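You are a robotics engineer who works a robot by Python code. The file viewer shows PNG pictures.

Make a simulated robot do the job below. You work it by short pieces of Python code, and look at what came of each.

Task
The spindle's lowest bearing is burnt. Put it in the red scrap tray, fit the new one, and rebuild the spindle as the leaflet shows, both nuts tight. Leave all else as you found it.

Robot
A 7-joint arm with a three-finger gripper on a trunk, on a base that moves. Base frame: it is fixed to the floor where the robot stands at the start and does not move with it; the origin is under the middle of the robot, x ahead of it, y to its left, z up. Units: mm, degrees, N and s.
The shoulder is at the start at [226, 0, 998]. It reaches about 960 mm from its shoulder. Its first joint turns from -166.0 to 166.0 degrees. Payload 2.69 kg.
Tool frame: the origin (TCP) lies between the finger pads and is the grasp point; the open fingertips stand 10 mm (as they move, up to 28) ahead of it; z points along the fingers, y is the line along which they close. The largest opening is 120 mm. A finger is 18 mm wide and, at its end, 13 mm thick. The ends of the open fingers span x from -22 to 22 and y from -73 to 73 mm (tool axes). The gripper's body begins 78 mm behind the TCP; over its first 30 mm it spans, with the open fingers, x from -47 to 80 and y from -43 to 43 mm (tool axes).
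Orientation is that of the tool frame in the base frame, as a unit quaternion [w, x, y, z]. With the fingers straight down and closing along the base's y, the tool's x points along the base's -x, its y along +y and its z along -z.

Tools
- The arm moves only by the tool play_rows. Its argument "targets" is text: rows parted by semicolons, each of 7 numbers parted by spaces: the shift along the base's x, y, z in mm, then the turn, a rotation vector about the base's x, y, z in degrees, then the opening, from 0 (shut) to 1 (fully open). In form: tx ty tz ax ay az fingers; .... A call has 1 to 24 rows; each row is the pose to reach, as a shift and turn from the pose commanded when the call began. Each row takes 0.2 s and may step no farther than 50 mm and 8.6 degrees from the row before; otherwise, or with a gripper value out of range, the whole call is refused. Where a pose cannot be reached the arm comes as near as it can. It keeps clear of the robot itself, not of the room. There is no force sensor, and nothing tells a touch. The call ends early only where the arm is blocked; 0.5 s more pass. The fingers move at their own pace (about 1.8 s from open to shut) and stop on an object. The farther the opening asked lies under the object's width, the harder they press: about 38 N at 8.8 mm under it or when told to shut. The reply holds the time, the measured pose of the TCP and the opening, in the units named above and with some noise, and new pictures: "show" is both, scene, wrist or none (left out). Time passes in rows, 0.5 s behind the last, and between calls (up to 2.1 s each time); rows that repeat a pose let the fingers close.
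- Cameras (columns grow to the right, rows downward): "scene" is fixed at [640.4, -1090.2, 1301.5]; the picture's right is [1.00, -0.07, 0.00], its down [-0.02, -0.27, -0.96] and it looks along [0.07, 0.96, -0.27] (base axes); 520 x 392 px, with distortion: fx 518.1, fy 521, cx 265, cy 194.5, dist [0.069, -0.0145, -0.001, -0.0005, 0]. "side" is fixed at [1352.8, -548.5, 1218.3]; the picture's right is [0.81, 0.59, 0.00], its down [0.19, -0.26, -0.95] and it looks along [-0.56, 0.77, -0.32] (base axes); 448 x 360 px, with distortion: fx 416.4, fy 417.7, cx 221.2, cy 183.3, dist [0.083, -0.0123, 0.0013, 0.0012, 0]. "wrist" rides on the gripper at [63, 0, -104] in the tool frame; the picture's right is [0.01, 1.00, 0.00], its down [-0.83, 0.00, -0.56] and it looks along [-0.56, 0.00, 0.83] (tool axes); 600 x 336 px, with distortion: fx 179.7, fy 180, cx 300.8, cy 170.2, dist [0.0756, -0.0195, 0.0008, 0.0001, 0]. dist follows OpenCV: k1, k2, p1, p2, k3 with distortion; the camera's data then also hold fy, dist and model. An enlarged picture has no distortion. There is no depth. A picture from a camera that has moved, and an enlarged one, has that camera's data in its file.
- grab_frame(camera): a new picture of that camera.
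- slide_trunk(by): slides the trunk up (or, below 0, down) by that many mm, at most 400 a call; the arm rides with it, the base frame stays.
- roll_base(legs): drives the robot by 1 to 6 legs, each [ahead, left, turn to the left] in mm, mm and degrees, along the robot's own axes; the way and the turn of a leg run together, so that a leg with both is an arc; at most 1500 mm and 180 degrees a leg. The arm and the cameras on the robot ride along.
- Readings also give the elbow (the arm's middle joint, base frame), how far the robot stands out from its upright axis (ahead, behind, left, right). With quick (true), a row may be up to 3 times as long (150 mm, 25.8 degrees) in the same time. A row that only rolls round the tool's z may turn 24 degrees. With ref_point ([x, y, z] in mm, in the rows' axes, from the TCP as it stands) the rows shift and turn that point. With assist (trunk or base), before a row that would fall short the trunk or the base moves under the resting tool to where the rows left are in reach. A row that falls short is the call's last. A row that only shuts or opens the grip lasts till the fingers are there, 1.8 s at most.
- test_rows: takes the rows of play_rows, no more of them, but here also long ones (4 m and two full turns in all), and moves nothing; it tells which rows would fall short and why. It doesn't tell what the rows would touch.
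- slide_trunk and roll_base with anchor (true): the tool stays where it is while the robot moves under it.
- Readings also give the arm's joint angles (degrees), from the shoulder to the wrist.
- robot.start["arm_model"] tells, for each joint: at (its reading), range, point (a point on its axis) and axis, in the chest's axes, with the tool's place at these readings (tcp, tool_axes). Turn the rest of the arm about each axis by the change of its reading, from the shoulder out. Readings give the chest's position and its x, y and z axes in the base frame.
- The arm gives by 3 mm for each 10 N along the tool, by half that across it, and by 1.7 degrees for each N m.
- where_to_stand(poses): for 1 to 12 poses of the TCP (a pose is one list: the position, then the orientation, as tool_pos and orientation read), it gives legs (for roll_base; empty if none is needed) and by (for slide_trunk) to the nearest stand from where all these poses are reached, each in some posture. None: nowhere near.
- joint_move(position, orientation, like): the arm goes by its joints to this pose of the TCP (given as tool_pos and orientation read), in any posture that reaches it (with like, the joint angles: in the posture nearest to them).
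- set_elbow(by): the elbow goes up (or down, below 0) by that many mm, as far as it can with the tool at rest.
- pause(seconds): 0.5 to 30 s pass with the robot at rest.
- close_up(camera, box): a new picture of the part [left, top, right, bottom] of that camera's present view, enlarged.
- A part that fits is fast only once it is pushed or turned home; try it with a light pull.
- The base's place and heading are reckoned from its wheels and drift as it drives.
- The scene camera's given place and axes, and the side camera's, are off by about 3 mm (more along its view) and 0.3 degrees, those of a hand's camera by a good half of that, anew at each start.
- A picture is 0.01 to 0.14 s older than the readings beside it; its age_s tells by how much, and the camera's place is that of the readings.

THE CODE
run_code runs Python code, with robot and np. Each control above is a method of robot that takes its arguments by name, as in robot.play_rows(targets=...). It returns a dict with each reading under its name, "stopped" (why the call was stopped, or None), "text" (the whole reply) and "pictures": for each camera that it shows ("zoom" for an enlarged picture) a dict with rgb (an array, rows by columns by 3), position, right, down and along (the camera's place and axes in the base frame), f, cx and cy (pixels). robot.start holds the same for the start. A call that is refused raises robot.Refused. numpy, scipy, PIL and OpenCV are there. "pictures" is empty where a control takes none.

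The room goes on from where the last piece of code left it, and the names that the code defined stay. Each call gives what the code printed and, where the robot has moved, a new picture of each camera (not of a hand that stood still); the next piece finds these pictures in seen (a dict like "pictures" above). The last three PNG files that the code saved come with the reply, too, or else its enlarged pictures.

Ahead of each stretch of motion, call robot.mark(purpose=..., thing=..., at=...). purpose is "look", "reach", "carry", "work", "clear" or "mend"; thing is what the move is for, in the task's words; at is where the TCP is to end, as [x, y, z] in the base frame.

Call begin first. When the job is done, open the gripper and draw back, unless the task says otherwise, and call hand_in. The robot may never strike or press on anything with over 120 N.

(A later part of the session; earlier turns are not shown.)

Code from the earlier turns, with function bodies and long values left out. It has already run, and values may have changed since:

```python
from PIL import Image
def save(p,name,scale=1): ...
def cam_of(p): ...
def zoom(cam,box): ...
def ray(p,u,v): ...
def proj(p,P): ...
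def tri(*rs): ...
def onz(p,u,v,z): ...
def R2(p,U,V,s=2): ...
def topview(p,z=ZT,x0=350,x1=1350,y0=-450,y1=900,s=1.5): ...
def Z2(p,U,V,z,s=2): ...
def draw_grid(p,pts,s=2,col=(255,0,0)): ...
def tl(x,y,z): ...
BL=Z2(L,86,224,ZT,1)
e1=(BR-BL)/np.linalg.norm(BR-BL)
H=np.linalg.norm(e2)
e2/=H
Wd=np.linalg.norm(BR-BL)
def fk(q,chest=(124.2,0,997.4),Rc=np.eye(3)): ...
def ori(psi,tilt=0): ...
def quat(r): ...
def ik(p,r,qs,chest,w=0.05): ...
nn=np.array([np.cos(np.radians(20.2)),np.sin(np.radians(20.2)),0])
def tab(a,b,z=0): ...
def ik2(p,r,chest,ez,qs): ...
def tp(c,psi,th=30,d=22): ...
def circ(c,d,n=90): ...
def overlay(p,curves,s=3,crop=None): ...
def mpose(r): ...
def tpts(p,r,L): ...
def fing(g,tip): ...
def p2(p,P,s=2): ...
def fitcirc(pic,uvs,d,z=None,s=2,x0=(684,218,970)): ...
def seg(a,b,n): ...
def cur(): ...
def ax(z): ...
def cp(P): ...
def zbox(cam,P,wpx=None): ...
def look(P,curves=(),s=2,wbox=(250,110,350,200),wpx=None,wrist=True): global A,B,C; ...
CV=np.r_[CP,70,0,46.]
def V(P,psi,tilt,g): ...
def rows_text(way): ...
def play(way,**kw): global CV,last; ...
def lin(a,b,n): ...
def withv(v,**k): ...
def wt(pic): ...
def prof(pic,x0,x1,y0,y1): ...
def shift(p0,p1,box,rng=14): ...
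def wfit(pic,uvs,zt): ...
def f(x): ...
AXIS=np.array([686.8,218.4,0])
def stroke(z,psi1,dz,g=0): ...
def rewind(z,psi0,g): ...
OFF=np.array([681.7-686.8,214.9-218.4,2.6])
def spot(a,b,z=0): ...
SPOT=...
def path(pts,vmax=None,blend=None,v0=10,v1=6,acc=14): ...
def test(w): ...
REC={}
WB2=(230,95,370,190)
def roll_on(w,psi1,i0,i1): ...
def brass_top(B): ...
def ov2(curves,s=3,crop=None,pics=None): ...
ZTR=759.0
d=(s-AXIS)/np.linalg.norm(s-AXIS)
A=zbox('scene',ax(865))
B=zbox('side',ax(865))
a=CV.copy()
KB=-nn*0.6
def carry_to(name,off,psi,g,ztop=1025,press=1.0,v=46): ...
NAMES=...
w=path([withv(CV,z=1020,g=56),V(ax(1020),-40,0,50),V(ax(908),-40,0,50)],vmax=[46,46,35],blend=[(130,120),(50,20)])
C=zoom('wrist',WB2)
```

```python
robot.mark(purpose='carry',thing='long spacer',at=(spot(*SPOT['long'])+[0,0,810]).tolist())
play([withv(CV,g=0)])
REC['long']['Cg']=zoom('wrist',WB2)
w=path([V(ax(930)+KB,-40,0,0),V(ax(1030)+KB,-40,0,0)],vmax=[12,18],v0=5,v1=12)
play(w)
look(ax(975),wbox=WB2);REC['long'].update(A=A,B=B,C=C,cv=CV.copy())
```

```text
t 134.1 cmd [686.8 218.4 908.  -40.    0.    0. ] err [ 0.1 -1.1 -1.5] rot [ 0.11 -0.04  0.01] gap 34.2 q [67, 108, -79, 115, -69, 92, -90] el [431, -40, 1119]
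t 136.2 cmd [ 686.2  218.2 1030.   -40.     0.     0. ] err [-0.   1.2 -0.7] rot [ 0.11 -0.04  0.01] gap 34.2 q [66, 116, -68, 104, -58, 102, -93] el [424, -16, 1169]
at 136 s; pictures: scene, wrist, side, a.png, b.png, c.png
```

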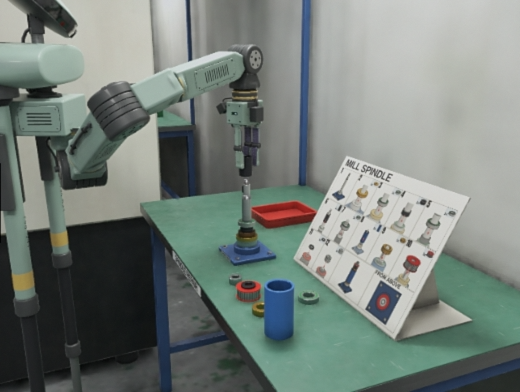

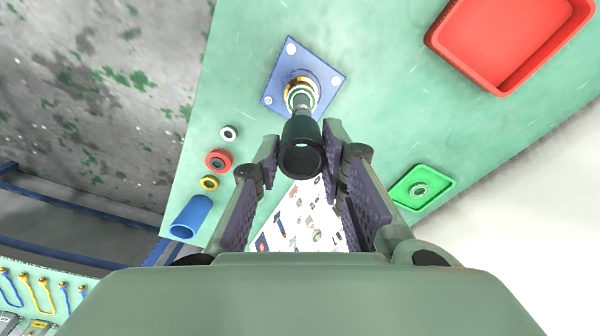

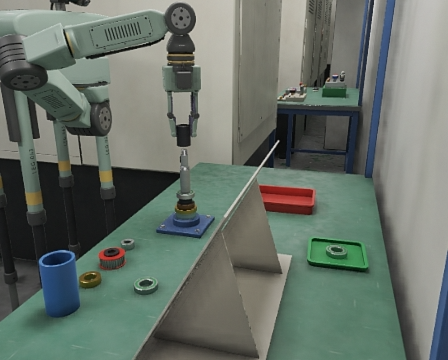

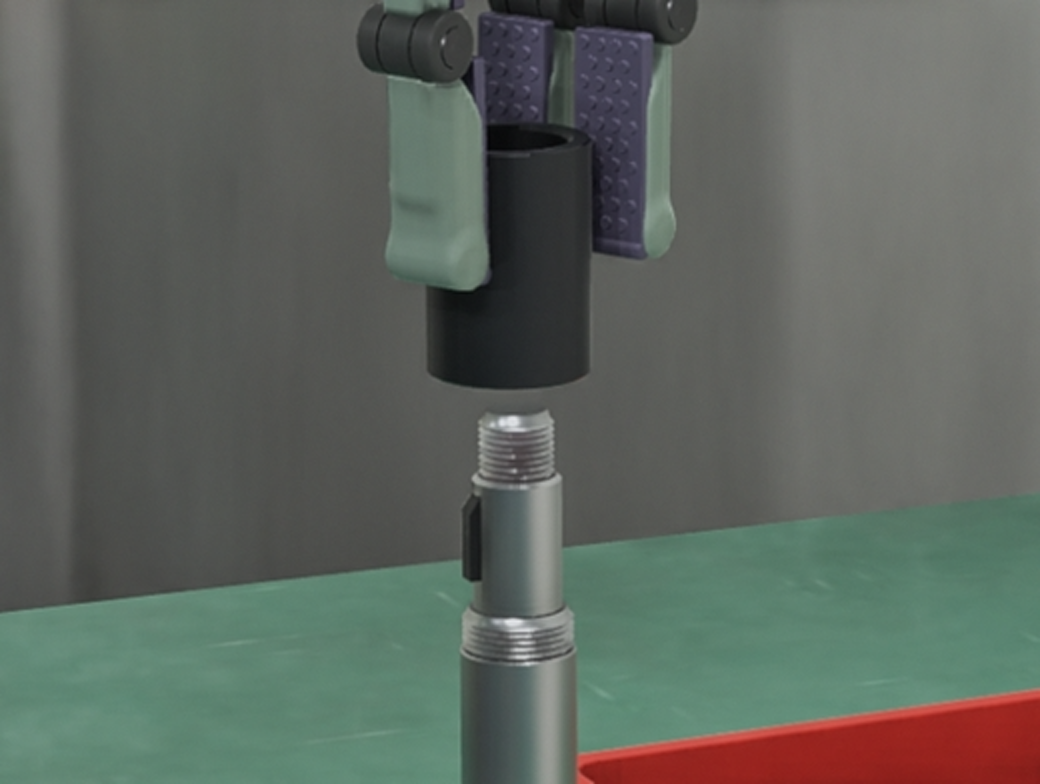

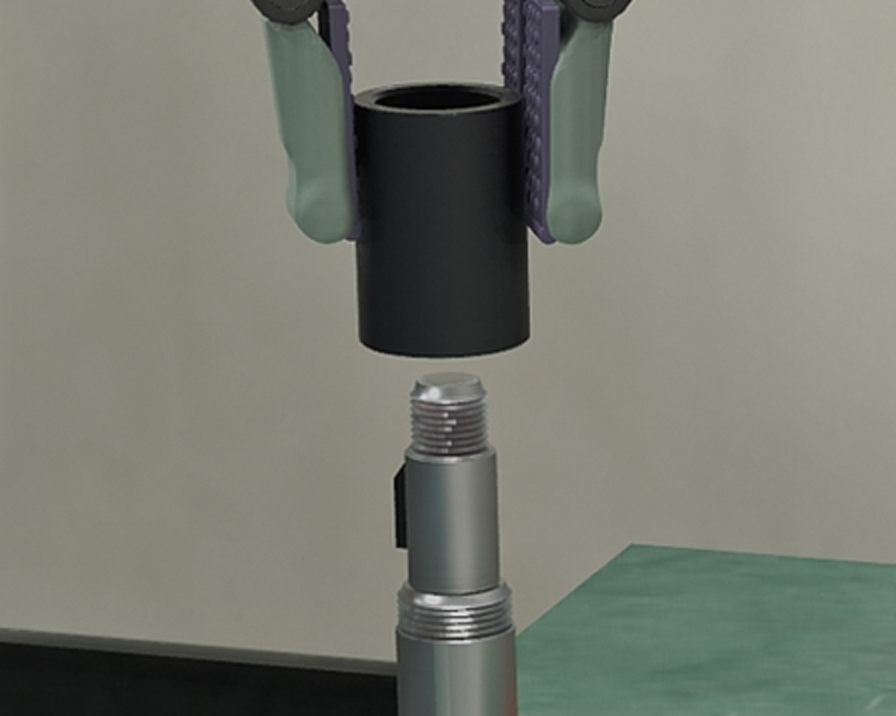

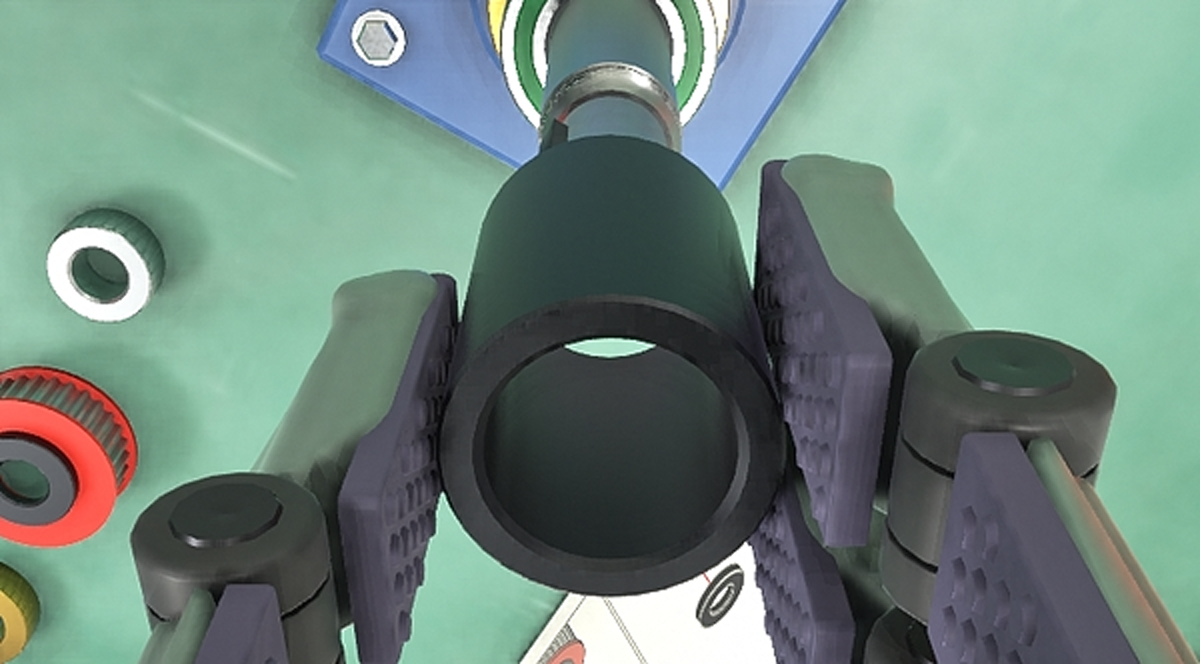

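```python
SPOT['long']=(205,-220)
carry_to('long',51.5,-40,50,ztop=1048)
TH=33.
def tipz(g): return 28-(61-np.sqrt(61**2-((g-32)/2)**2))
def tilted(P,psi,g,x0=7.,gap=46.6,th=TH):
    """P: where the part's axis crosses the fingertips' plane"""
    return V(np.array(P,float)-ori(psi,th).apply([x0,0,tipz(gap)]),psi,th,g)
DZ=1.2
tg=tilted(ax(843.3+DZ+2),-35,62);hi=withv(tg,z=tg[2]+152)
print(tg,hi)
w=path([withv(CV,z=900,g=56),withv(hi,x=hi[0]+50,y=hi[1]-105,tilt=22,psi=-37),hi,withv(tg,z=tg[2]+30)],vmax=[40,46,46,30],blend=[(50,60),(60,50),(45,18)])
print(np.array(w).round(0),test(w))
```

```text
t 139.0 cmd [786.2  20.6 809.5 -40.    0.    0. ] err [ 1.5 -0.4  1.5] rot [ 0.18 -0.19  0.12] gap 34.2 q [68, 95, -89, 86, -85, 92, -122] el [438, -59, 1033]
t 139.8 cmd [786.2  20.6 809.5 -40.    0.   50. ] err [ 0.9 -1.1  0.2] rot [-0.08 -0.22  0.12] gap 49.9 q [68, 95, -89, 86, -85, 92, -122] el [433, -56, 1031]
[679.31 223.64 873.43 -35.    33.    62.  ] [ 679.31  223.64 1025.43  -35.     33.     62.  ]
[[ 786.   21.  826.  -40.    0.   51.]
 [ 786.   21.  855.  -40.    0.   53.]
 [ 782.   28.  894.  -40.    2.   55.]
 [ 772.   46.  931.  -39.    6.   57.]
 [ 757.   71.  964.  -38.   11.   59.]
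 [ 742.   98.  996.  -38.   17.   61.]
 [ 724.  131. 1019.  -37.   23.   62.]
 [ 705.  171. 1025.  -36.   27.   62.]
 [ 686.  209. 1023.  -35.   31.   62.]
 [ 679.  224.  999.  -35.   33.   62.]
 [ 679.  224.  970.  -35.   33.   62.]
 [ 679.  224.  941.  -35.   33.   62.]
 [ 679.  224.  916.  -35.   33.   62.]
 [ 679.  224.  903.  -35.   33.   62.]] every row is in reach
at 140 s; pictures: scene, wrist, side, d.png
```

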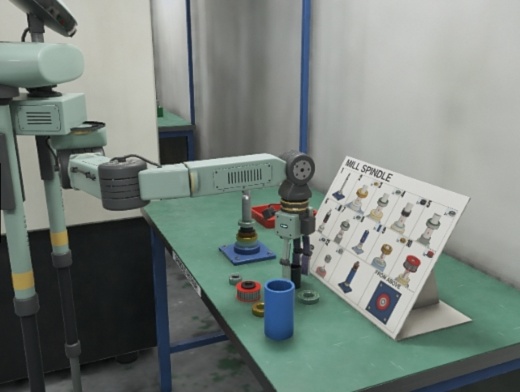

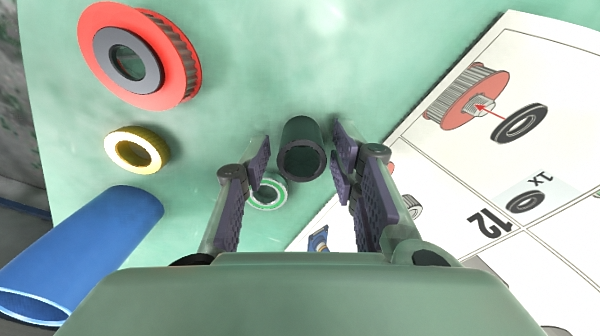

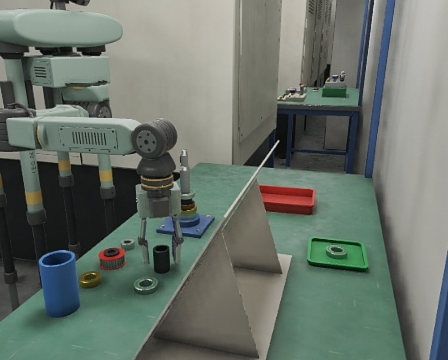

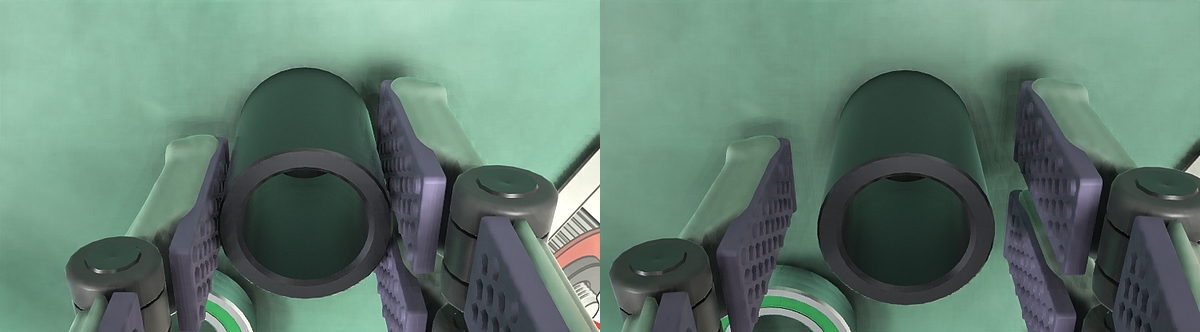

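```python
def boxpts(x0,x1,y0,y1,z0,z1,st=5):
    g=[np.linspace(a,b,max(2,int(abs(b-a)/st)+1)) for a,b in((x0,x1),(y0,y1),(z0,z1))]
    return np.stack(np.meshgrid(*g,indexing='ij'),-1).reshape(-1,3)
aa=np.linspace(0,2*np.pi,30)
BODY=np.vstack([boxpts(-27,27,-43,43,-137,-79),boxpts(-47,-27,-16,16,-126,-85.5,3),boxpts(50,88,-14,14,-131,-98),boxpts(27,50,-8,8,-132,-118)]+
  [np.stack([r*np.cos(aa),r*np.sin(aa),0*aa+z],1) for z,r in[(-145,36),(-160,36),(-175,42),(-195,48),(-215,58),(-235,60),(-255,55),(-280,30)]])
def handpts(g):
    t=tipz(g);h=g/2;out=[BODY]
    for x0,x1,sg in[(-9,9,-1),(4,22,1),(-22,-4,1)]:
        f=boxpts(x0,x1,h,h+14,t-45,t,4);k=boxpts(x0-2,x1+2,h+5,h+23,t-55,t-39,5)
        l=np.vstack([boxpts(x0,x1,y-8,y+6,z,z+.1,5) for y,z in zip(np.linspace(h+14,33,8),np.linspace(t-47,-79,8))])
        out+=[q*[1,sg,1] for q in(f,k,l)]
    return np.vstack(out)
def cyl_d(P,c,r,z0,z1):
    dr=np.linalg.norm(P[:,:2]-c[:2],axis=1)-r;dz=np.maximum(P[:,2]-z1,z0-P[:,2])
    return np.where((dr<0)&(dz<0),np.maximum(dr,dz),np.hypot(np.maximum(dr,0),np.maximum(dz,0)))
OBS={'shaft25':(AXIS,12.5,800,929),'shaft19':(AXIS,9.5,929,956),'shaft16':(AXIS,8,956,972),'key':(AXIS-nn*9.5,3,936,954),'boss':(AXIS,36,760,792),
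 'housing':(spot(*SPOT['housing']),29,760,862),'long':(spot(*SPOT['long']),17.5,760,811),'pulley':(spot(*SPOT['pulley']),28,760,790),'nut':(spot(*SPOT['nut']),16,760,777),
 'brass':(spot(*SPOT['brass']),21,760,776),'b3':(spot(*SPOT['b3']),23.5,760,773)}
LB=BL-OFF;ln_=np.cross(e1,e2);ln_*=np.sign(ln_[2])
def leaf_d(P):
    Q=P-LB;u=Q@e1;v=Q@e2;w_=Q@ln_
    return np.sqrt(np.maximum(0,np.maximum(-u,u-Wd))**2+np.maximum(0,np.maximum(-v,v-H))**2+w_**2)
def clear(way,gap=None,skip=()):
    W=[CV]+list(way);res={}
    for a,b in zip(W[:-1],W[1:]):
        for t in(.25,.5,.75,1):
            v=a+(b-a)*t;P=v[:3]+ori(v[3],v[4]).apply(handpts(gap or max(v[5],30)))
            for k,o in OBS.items():
                if k not in skip: res[k]=min(res.get(k,1e9),cyl_d(P,*o).min())
            res['leaflet']=min(res.get('leaflet',1e9),leaf_d(P).min());res['table']=min(res.get('table',1e9),P[:,2].min()-760.7)
    return {k:round(float(v),1) for k,v in res.items() if v<45}
print(clear(w+[tg]))
```

```text
{'shaft25': 18.5, 'shaft19': 16.1, 'shaft16': 8.3, 'key': 18.4, 'long': 7.6, 'b3': 35.2, 'leaflet': 37.3, 'table': 25.6}
at 140 s; pictures: none, as the robot has not moved
```

```python
w=path([withv(CV,z=900,g=56),withv(hi,x=hi[0]+50,y=hi[1]-105,tilt=22,psi=-37),hi,withv(tg,z=tg[2]+35),tg],vmax=[40,46,46,30,14],blend=[(50,60),(60,50),(45,18),0])
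print(len(w),test(w))
robot.mark(purpose='reach',thing='middle bearing',at=tg[:3].tolist())
play(w)
look(ax(895),wbox=WB2,wpx=90);REC['b2']=dict(A0=A,B0=B,C0=C,grip=CV.copy())
```

```text
16 every row is in reach
t 143.5 cmd [679.3 223.6 873.4 -35.   33.   62. ] err [-0.6 -0.4 -0.1] rot [ 0.13 -0.19 -0.03] gap 61.9 q [66, 108, -82, 139, -104, 93, -70] el [439, -36, 1112]
at 143 s; pictures: scene, wrist, side, a.png, b.png, c.png
```

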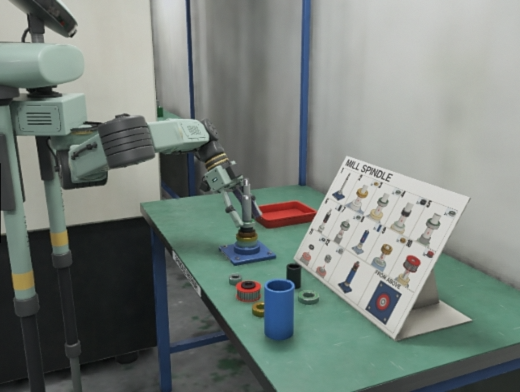

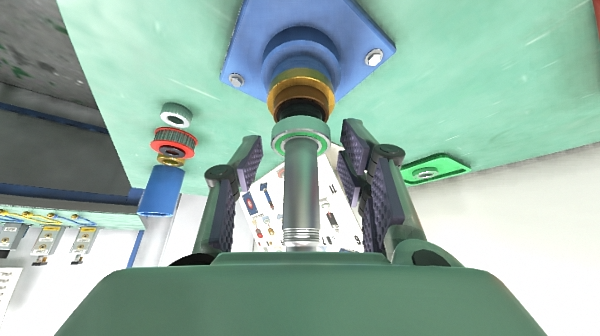

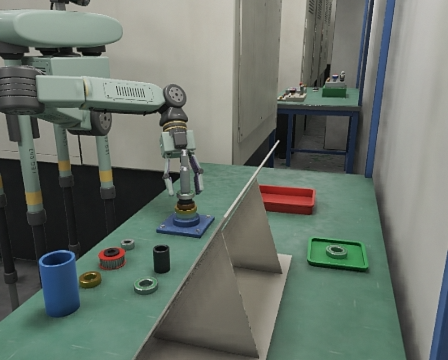

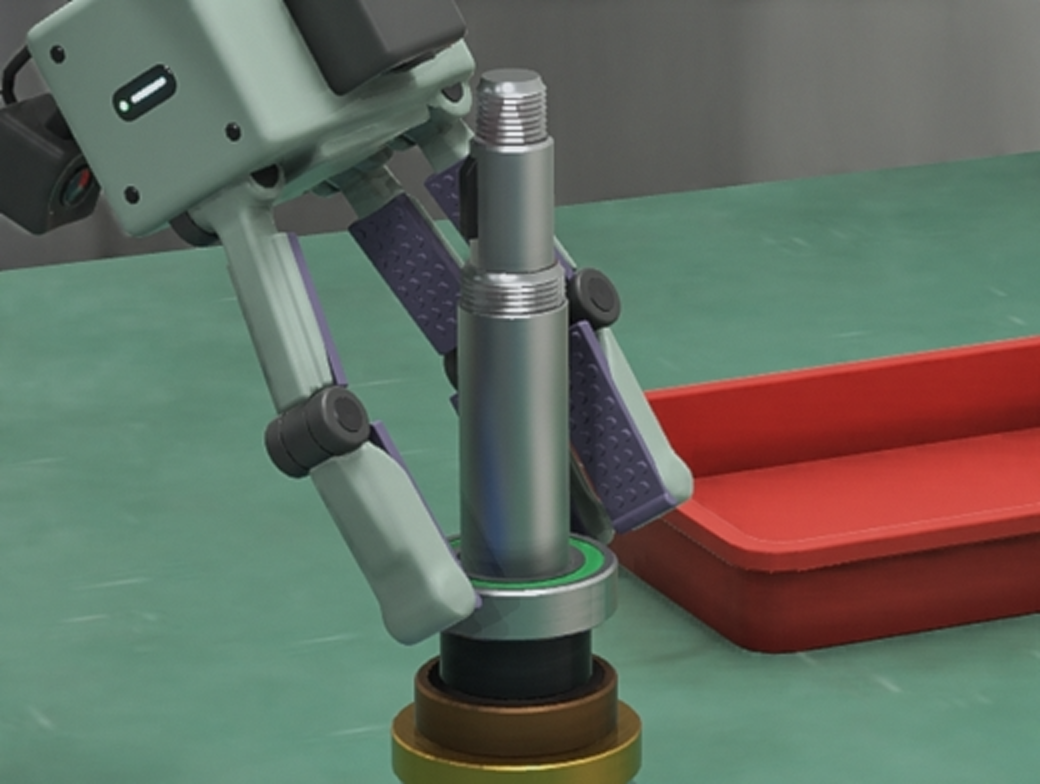

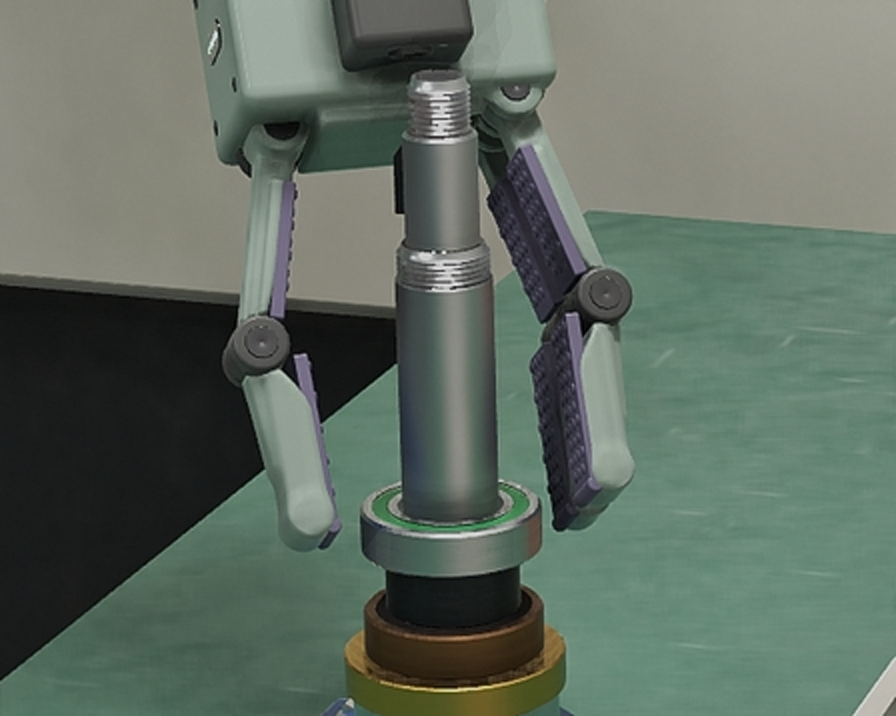

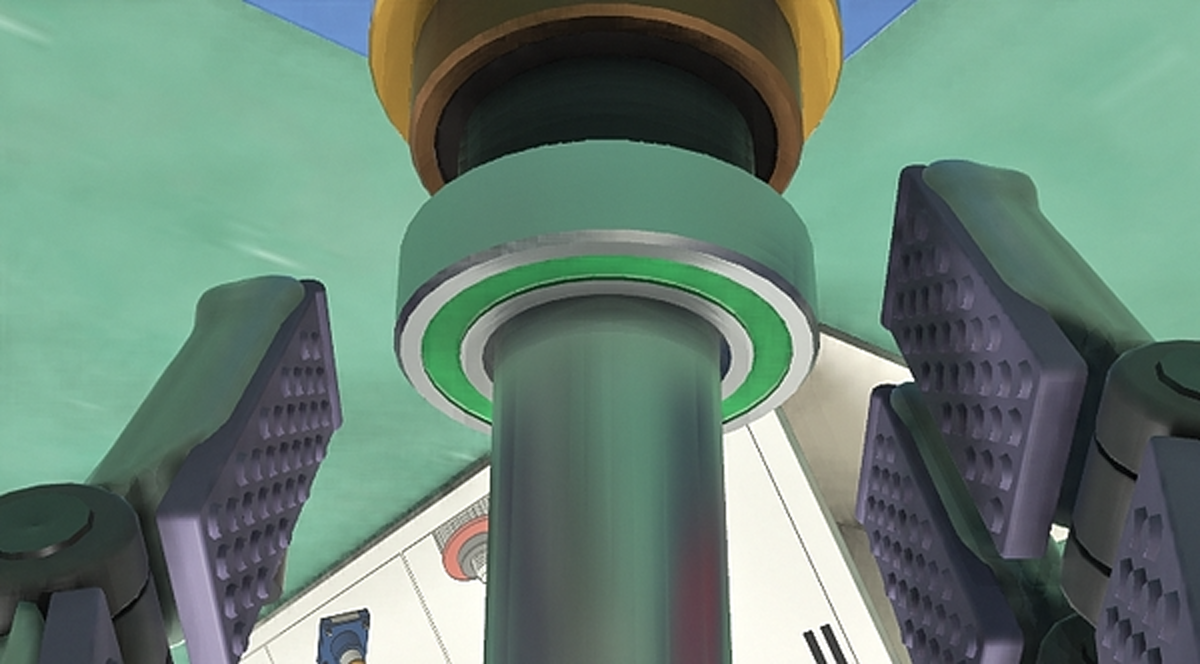

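```python
robot.mark(purpose='carry',thing='middle bearing',at=(tg[:3]+[0,0,134]).tolist())
play([withv(CV,g=0)])
A=zbox('scene',ax(850));B=zbox('side',ax(850));REC['b2'].update(Cg=zoom('wrist',WB2),Ag=A,Bg=B)
def tipcurves(v,gap):
    t=tipz(gap);L=[]
    for x0,x1,sg in[(-9,9,-1),(4,22,1),(-22,-4,1)]:
        L+=[(x,sg*gap/2,t) for x in np.linspace(x0,x1,7)]
    return v[:3]+ori(v[3],v[4]).apply(np.array(L))
Image.fromarray(ov2([tipcurves(CV,47),circ(ax(843.3),47,24),circ(ax(855.3),47,24)],5,(ax(850),400))).save('d.png')
a=CV.copy();b=a.copy();b[:3]+=KB
w=path([withv(a,z=a[2]+55),withv(b,z=a[2]+75),withv(b,z=a[2]+134)],vmax=[15,12,18],v0=5,v1=10);print(test(w))
play(w)
look(ax(970),wbox=WB2);REC['b2'].update(A=A,B=B,C=C,cv=CV.copy())
Image.fromarray(np.hstack([REC['b2']['Cg']['rgb'],C['rgb']])).save('c.png')
Image.fromarray(ov2([],2,(ax(970),330))).save('a.png')
Image.fromarray(ov2([tipcurves(tg,47),circ(ax(843.3),47,24),circ(ax(855.3),47,24)],5,(ax(850),400),pics=(REC['b2']['Ag'],REC['b2']['Bg']))).save('d.png')
```

```text
t 144.4 cmd [679.3 223.6 873.4 -35.   33.    0. ] err [-0.6 -0.5 -0.3] rot [ 0.13 -0.19 -0.03] gap 46.4 q [66, 108, -82, 139, -104, 93, -70] el [444, -38, 1110]
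every row is in reach
t 146.8 cmd [ 678.7  223.4 1007.4  -35.    33.     0. ] err [-0.   0.1  1.2] rot [ 0.13 -0.19 -0.03] gap 46.4 q [68, 115, -62, 130, -86, 100, -80] el [414, -27, 1164]
at 147 s; pictures: scene, wrist, side, c.png, a.png, d.png
```

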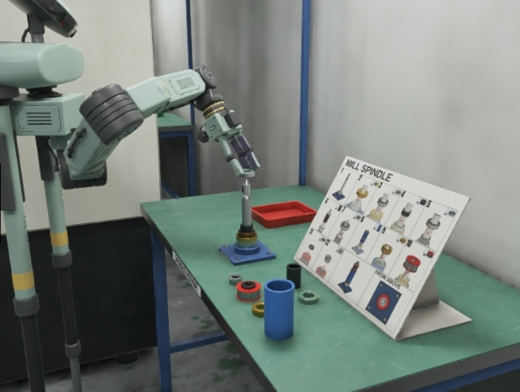

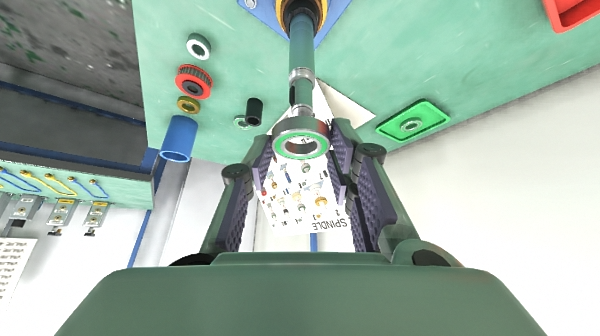

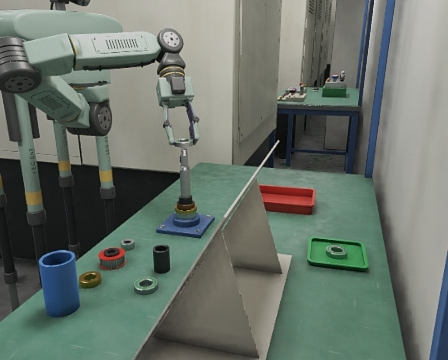

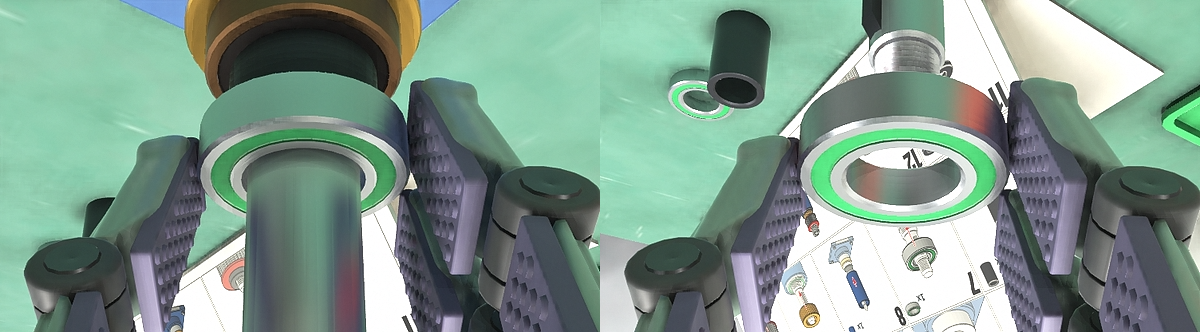

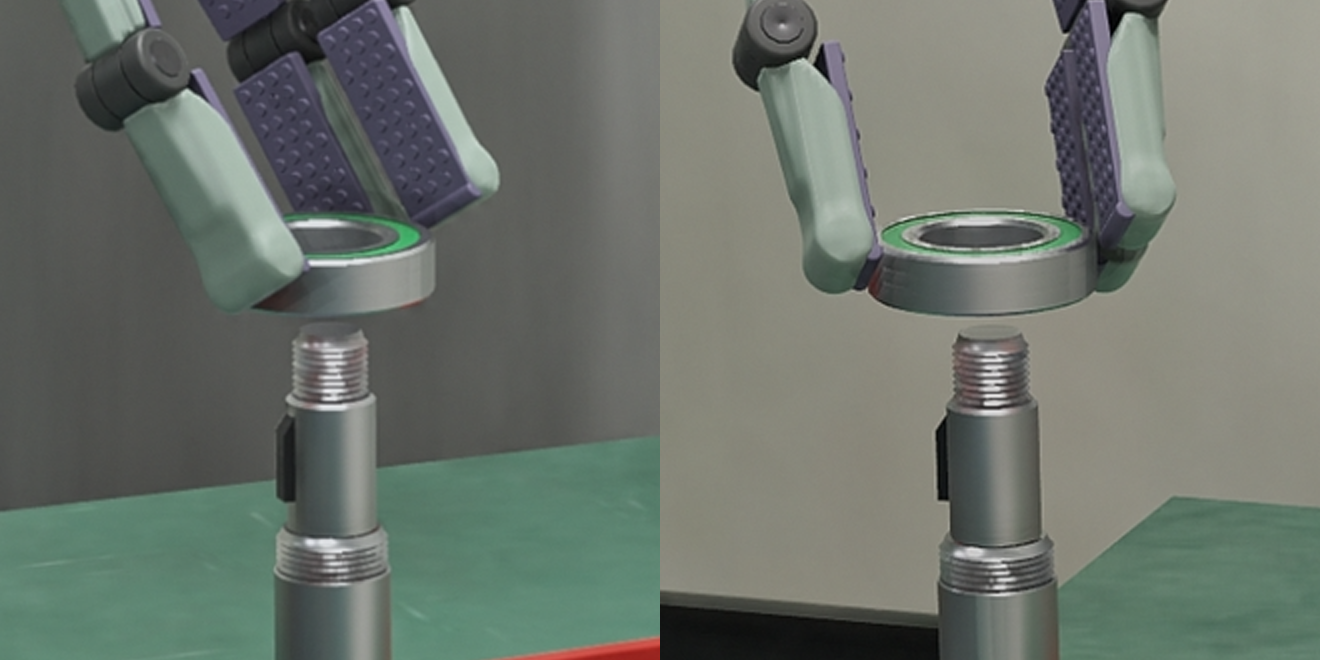

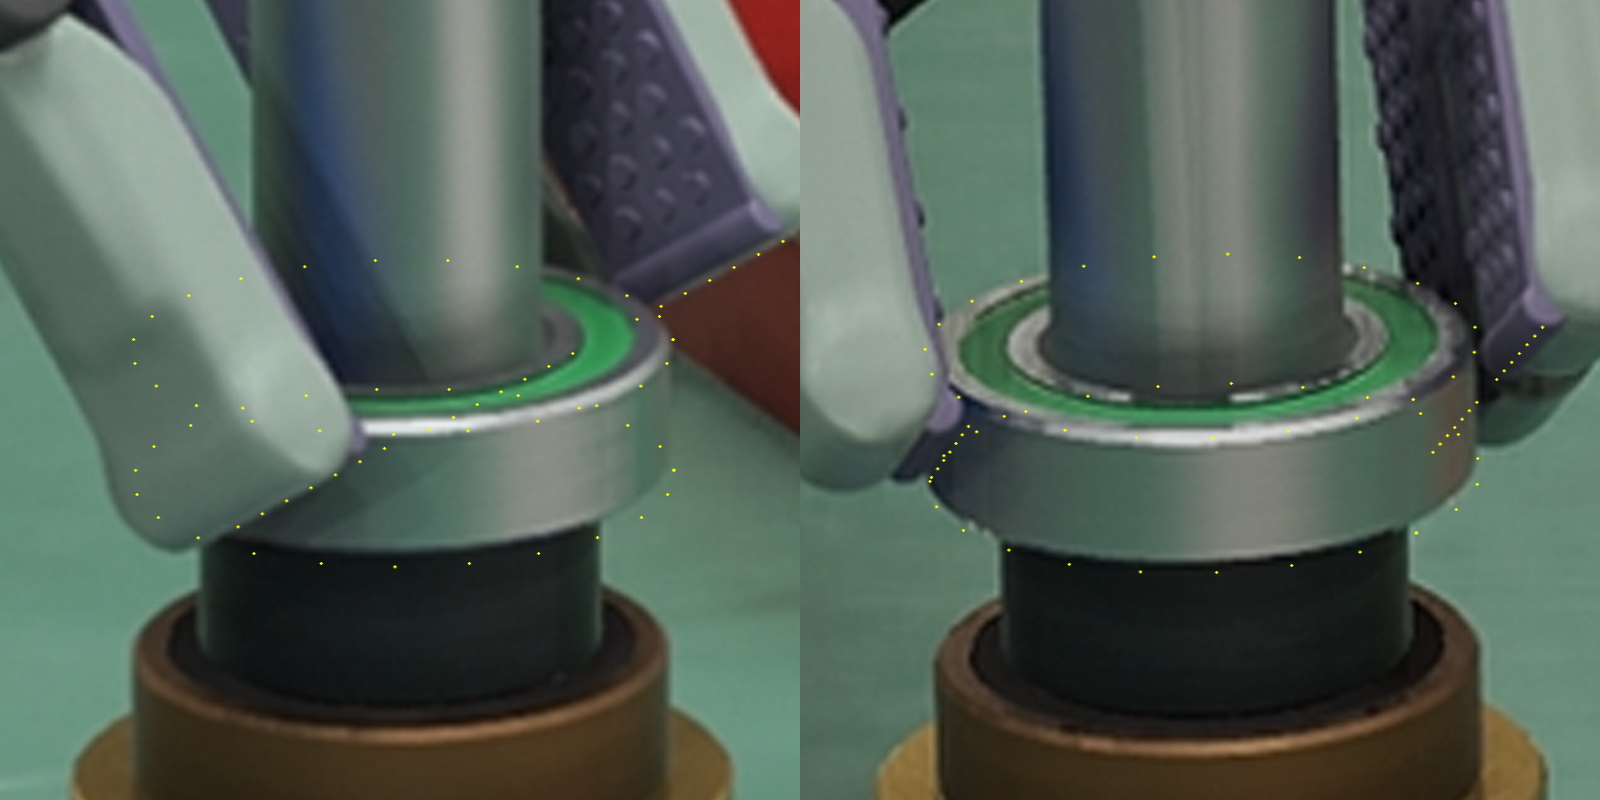

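```python
s=spot(*SPOT['long'])
A=zbox('scene',s+[0,0,790]);B=zbox('side',s+[0,0,790])
Image.fromarray(ov2([circ(s+[0,0,760.4],35,24),circ(s+[0,0,810.4],35,24)],4,(s+[0,0,786],400))).save('a.png')
```

```text
at 147 s; pictures: a.png
```

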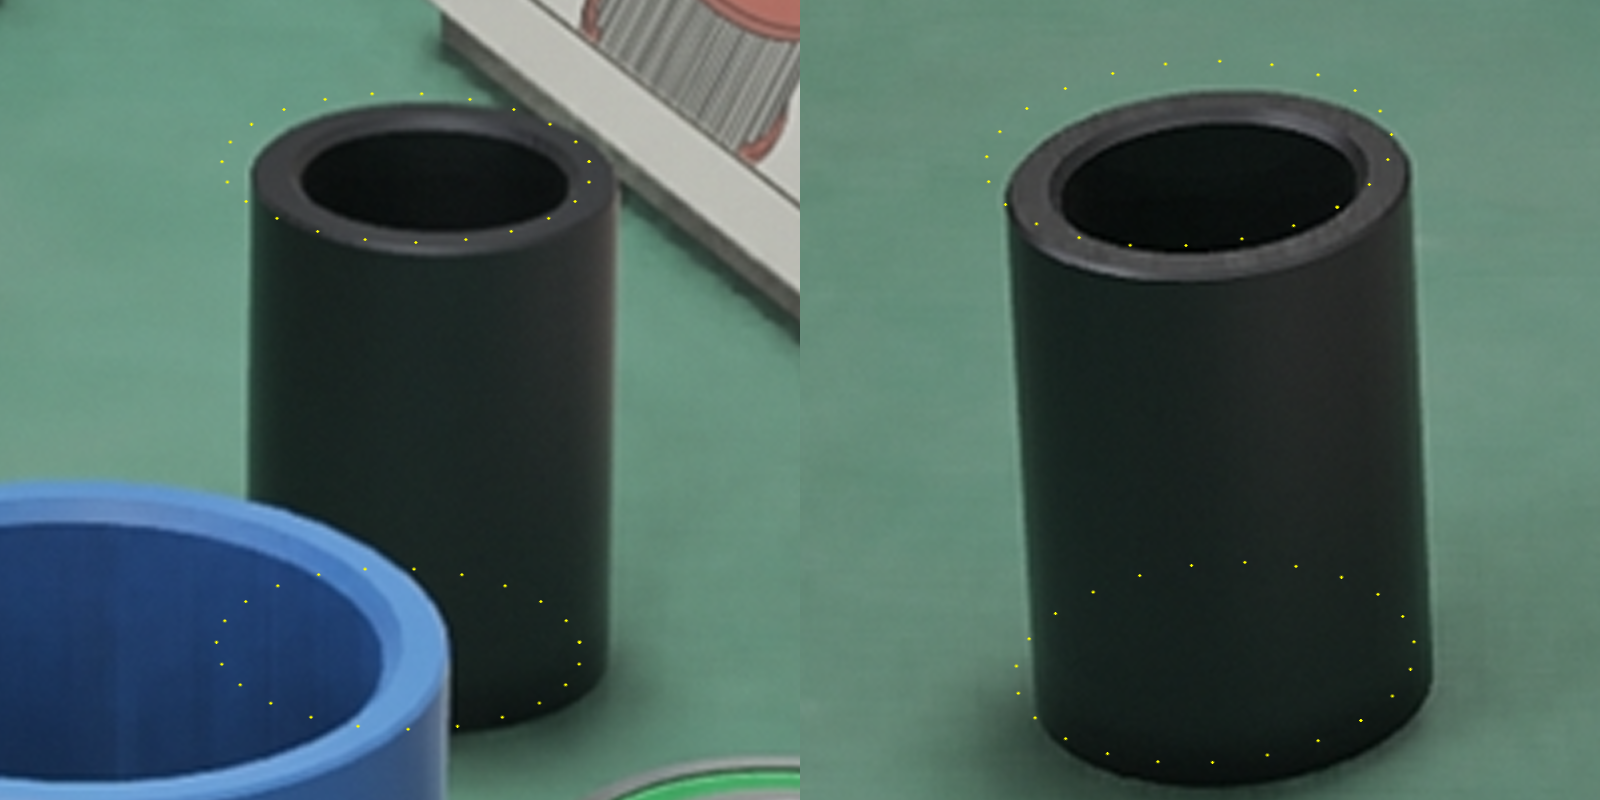

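```python
PED=np.array([788.2,20.3,0]);OBS['long']=(PED,17.5,760,810)
tl_=tilted(PED+[0,0,811.7],-20,0)
w=path([withv(CV,z=1022),withv(tl_,z=1022),tl_],vmax=[20,42,40],blend=[(12,40),(80,110)],v1=2.5,acc=10);w+=[w[-1]]
print(len(w),test(w),clear(w,46.6))
robot.mark(purpose='carry',thing='middle bearing',at=tl_[:3].tolist())
play(w)
look(PED+[0,0,810],wbox=WB2);REC['b2']['Cl0']=C
```

```text
14 every row is in reach {'shaft19': 24.3, 'shaft16': 14.3, 'key': 31.6, 'long': 5.9, 'table': 42.8}
t 149.8 cmd [779.6  23.4 838.6 -20.   33.    0. ] err [0.3 0.6 0.8] rot [-0.07 -0.51  0.06] gap 46.4 q [84, 89, -82, 117, -114, 77, -126] el [338, -95, 988]
at 150 s; pictures: scene, wrist, side, a.png, b.png, c.png
```

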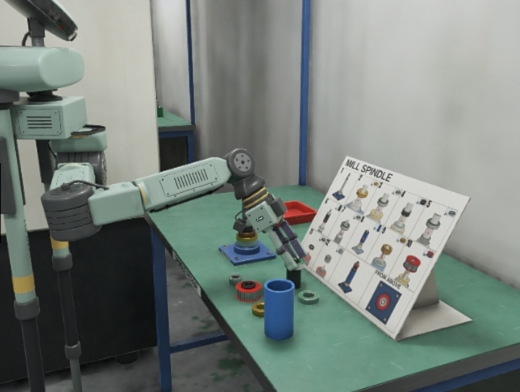

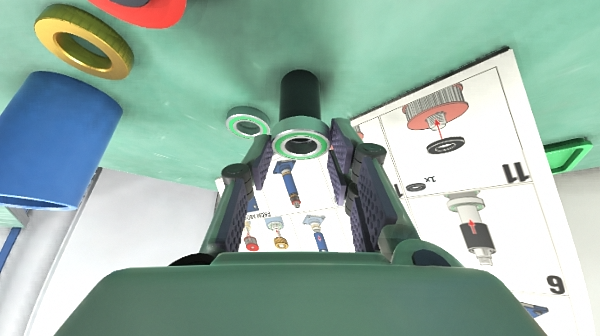

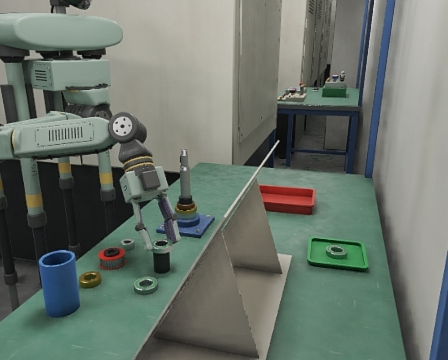

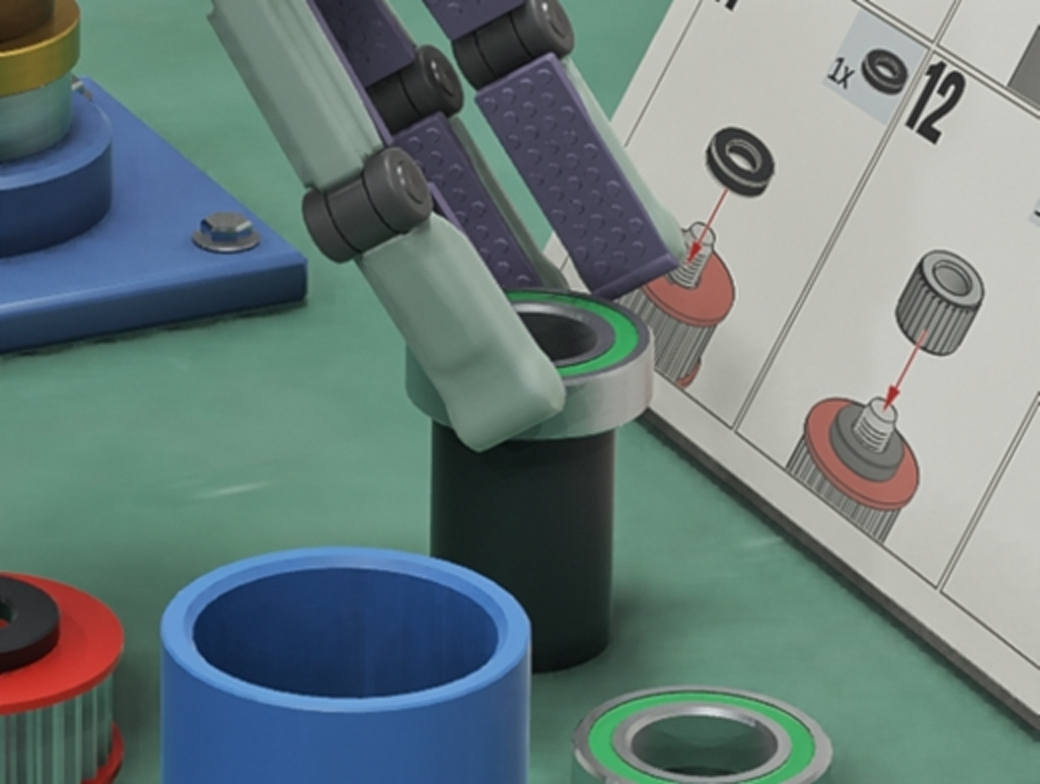

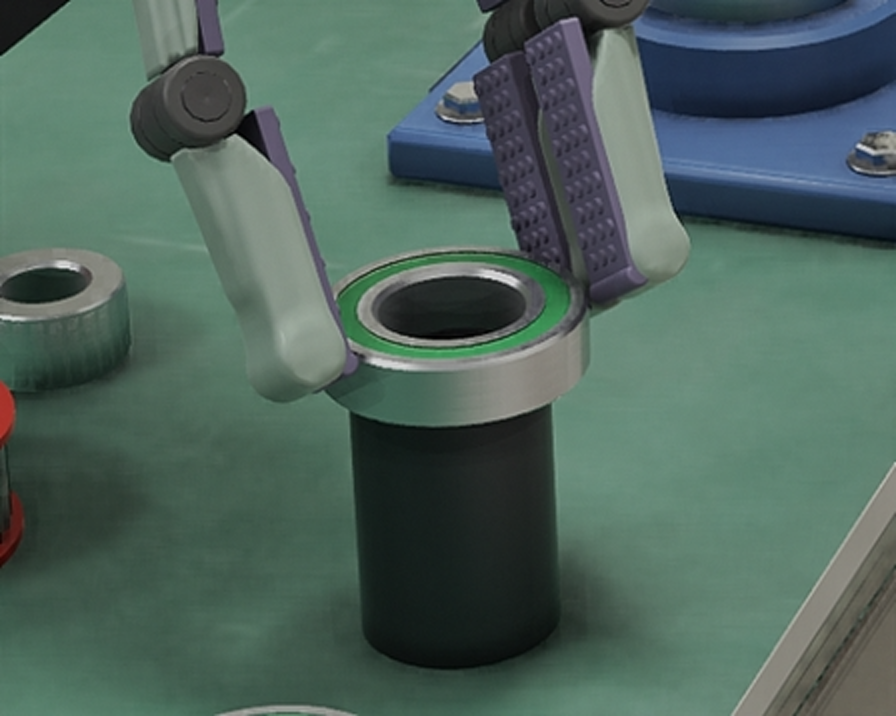

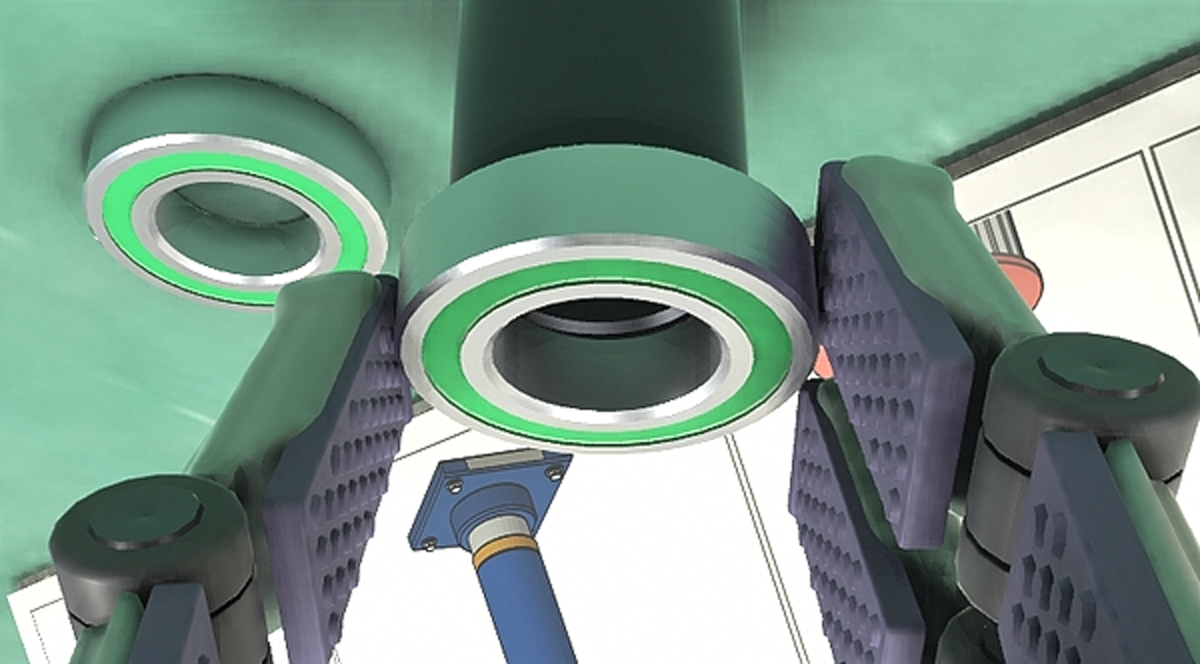

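```python
play([withv(CV,g=62)])
REC['b2']['lay']=CV.copy();REC['b2']['Cl']=zoom('wrist',WB2)
OBS['long']=(PED,23.5,760,822)
tg=tilted(ax(836.7),-35,50,gap=34.2);hi=withv(tg,z=1025)
w=path([withv(CV,z=1025,g=56),hi,withv(tg,z=tg[2]+35),tg],vmax=[44,46,34,14],blend=[(100,80),(45,18),0],v1=4)
print(len(w),test(w),clear(w))
robot.mark(purpose='reach',thing='short spacer',at=tg[:3].tolist())
play(w)
A=zbox('scene',ax(845));B=zbox('side',ax(845));C=zoom('wrist',WB2);REC['short']=dict(A0=A,B0=B,C0=C,grip=CV.copy())
Image.fromarray(ov2([tipcurves(CV,50),circ(ax(827.3),47,24)],5,(ax(835),400))).save('a.png')
save(C,'b.png',2);Image.fromarray(np.hstack([REC['b2']['Cl0']['rgb'],REC['b2']['Cl']['rgb']])).save('c.png')
```

```text
t 150.6 cmd [779.6  23.4 838.6 -20.   33.   62. ] err [0.6 0.2 0.1] rot [-0.07  0.12  0.04] gap 61.5 q [84, 89, -82, 116, -114, 77, -126] el [339, -97, 988]
16 every row is in reach {'shaft25': 12.5, 'shaft19': 8.8, 'shaft16': 8.5, 'key': 11.0, 'boss': 37.1, 'long': 7.4}
t 154.2 cmd [679.1 223.8 864.  -35.   33.   50. ] err [-0.3  0.9 -0.7] rot [ 0.02 -0.15 -0.06] gap 50.3 q [66, 109, -83, 139, -104, 91, -69] el [439, -34, 1111]
at 154 s; pictures: scene, wrist, side, a.png, b.png, c.png
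```

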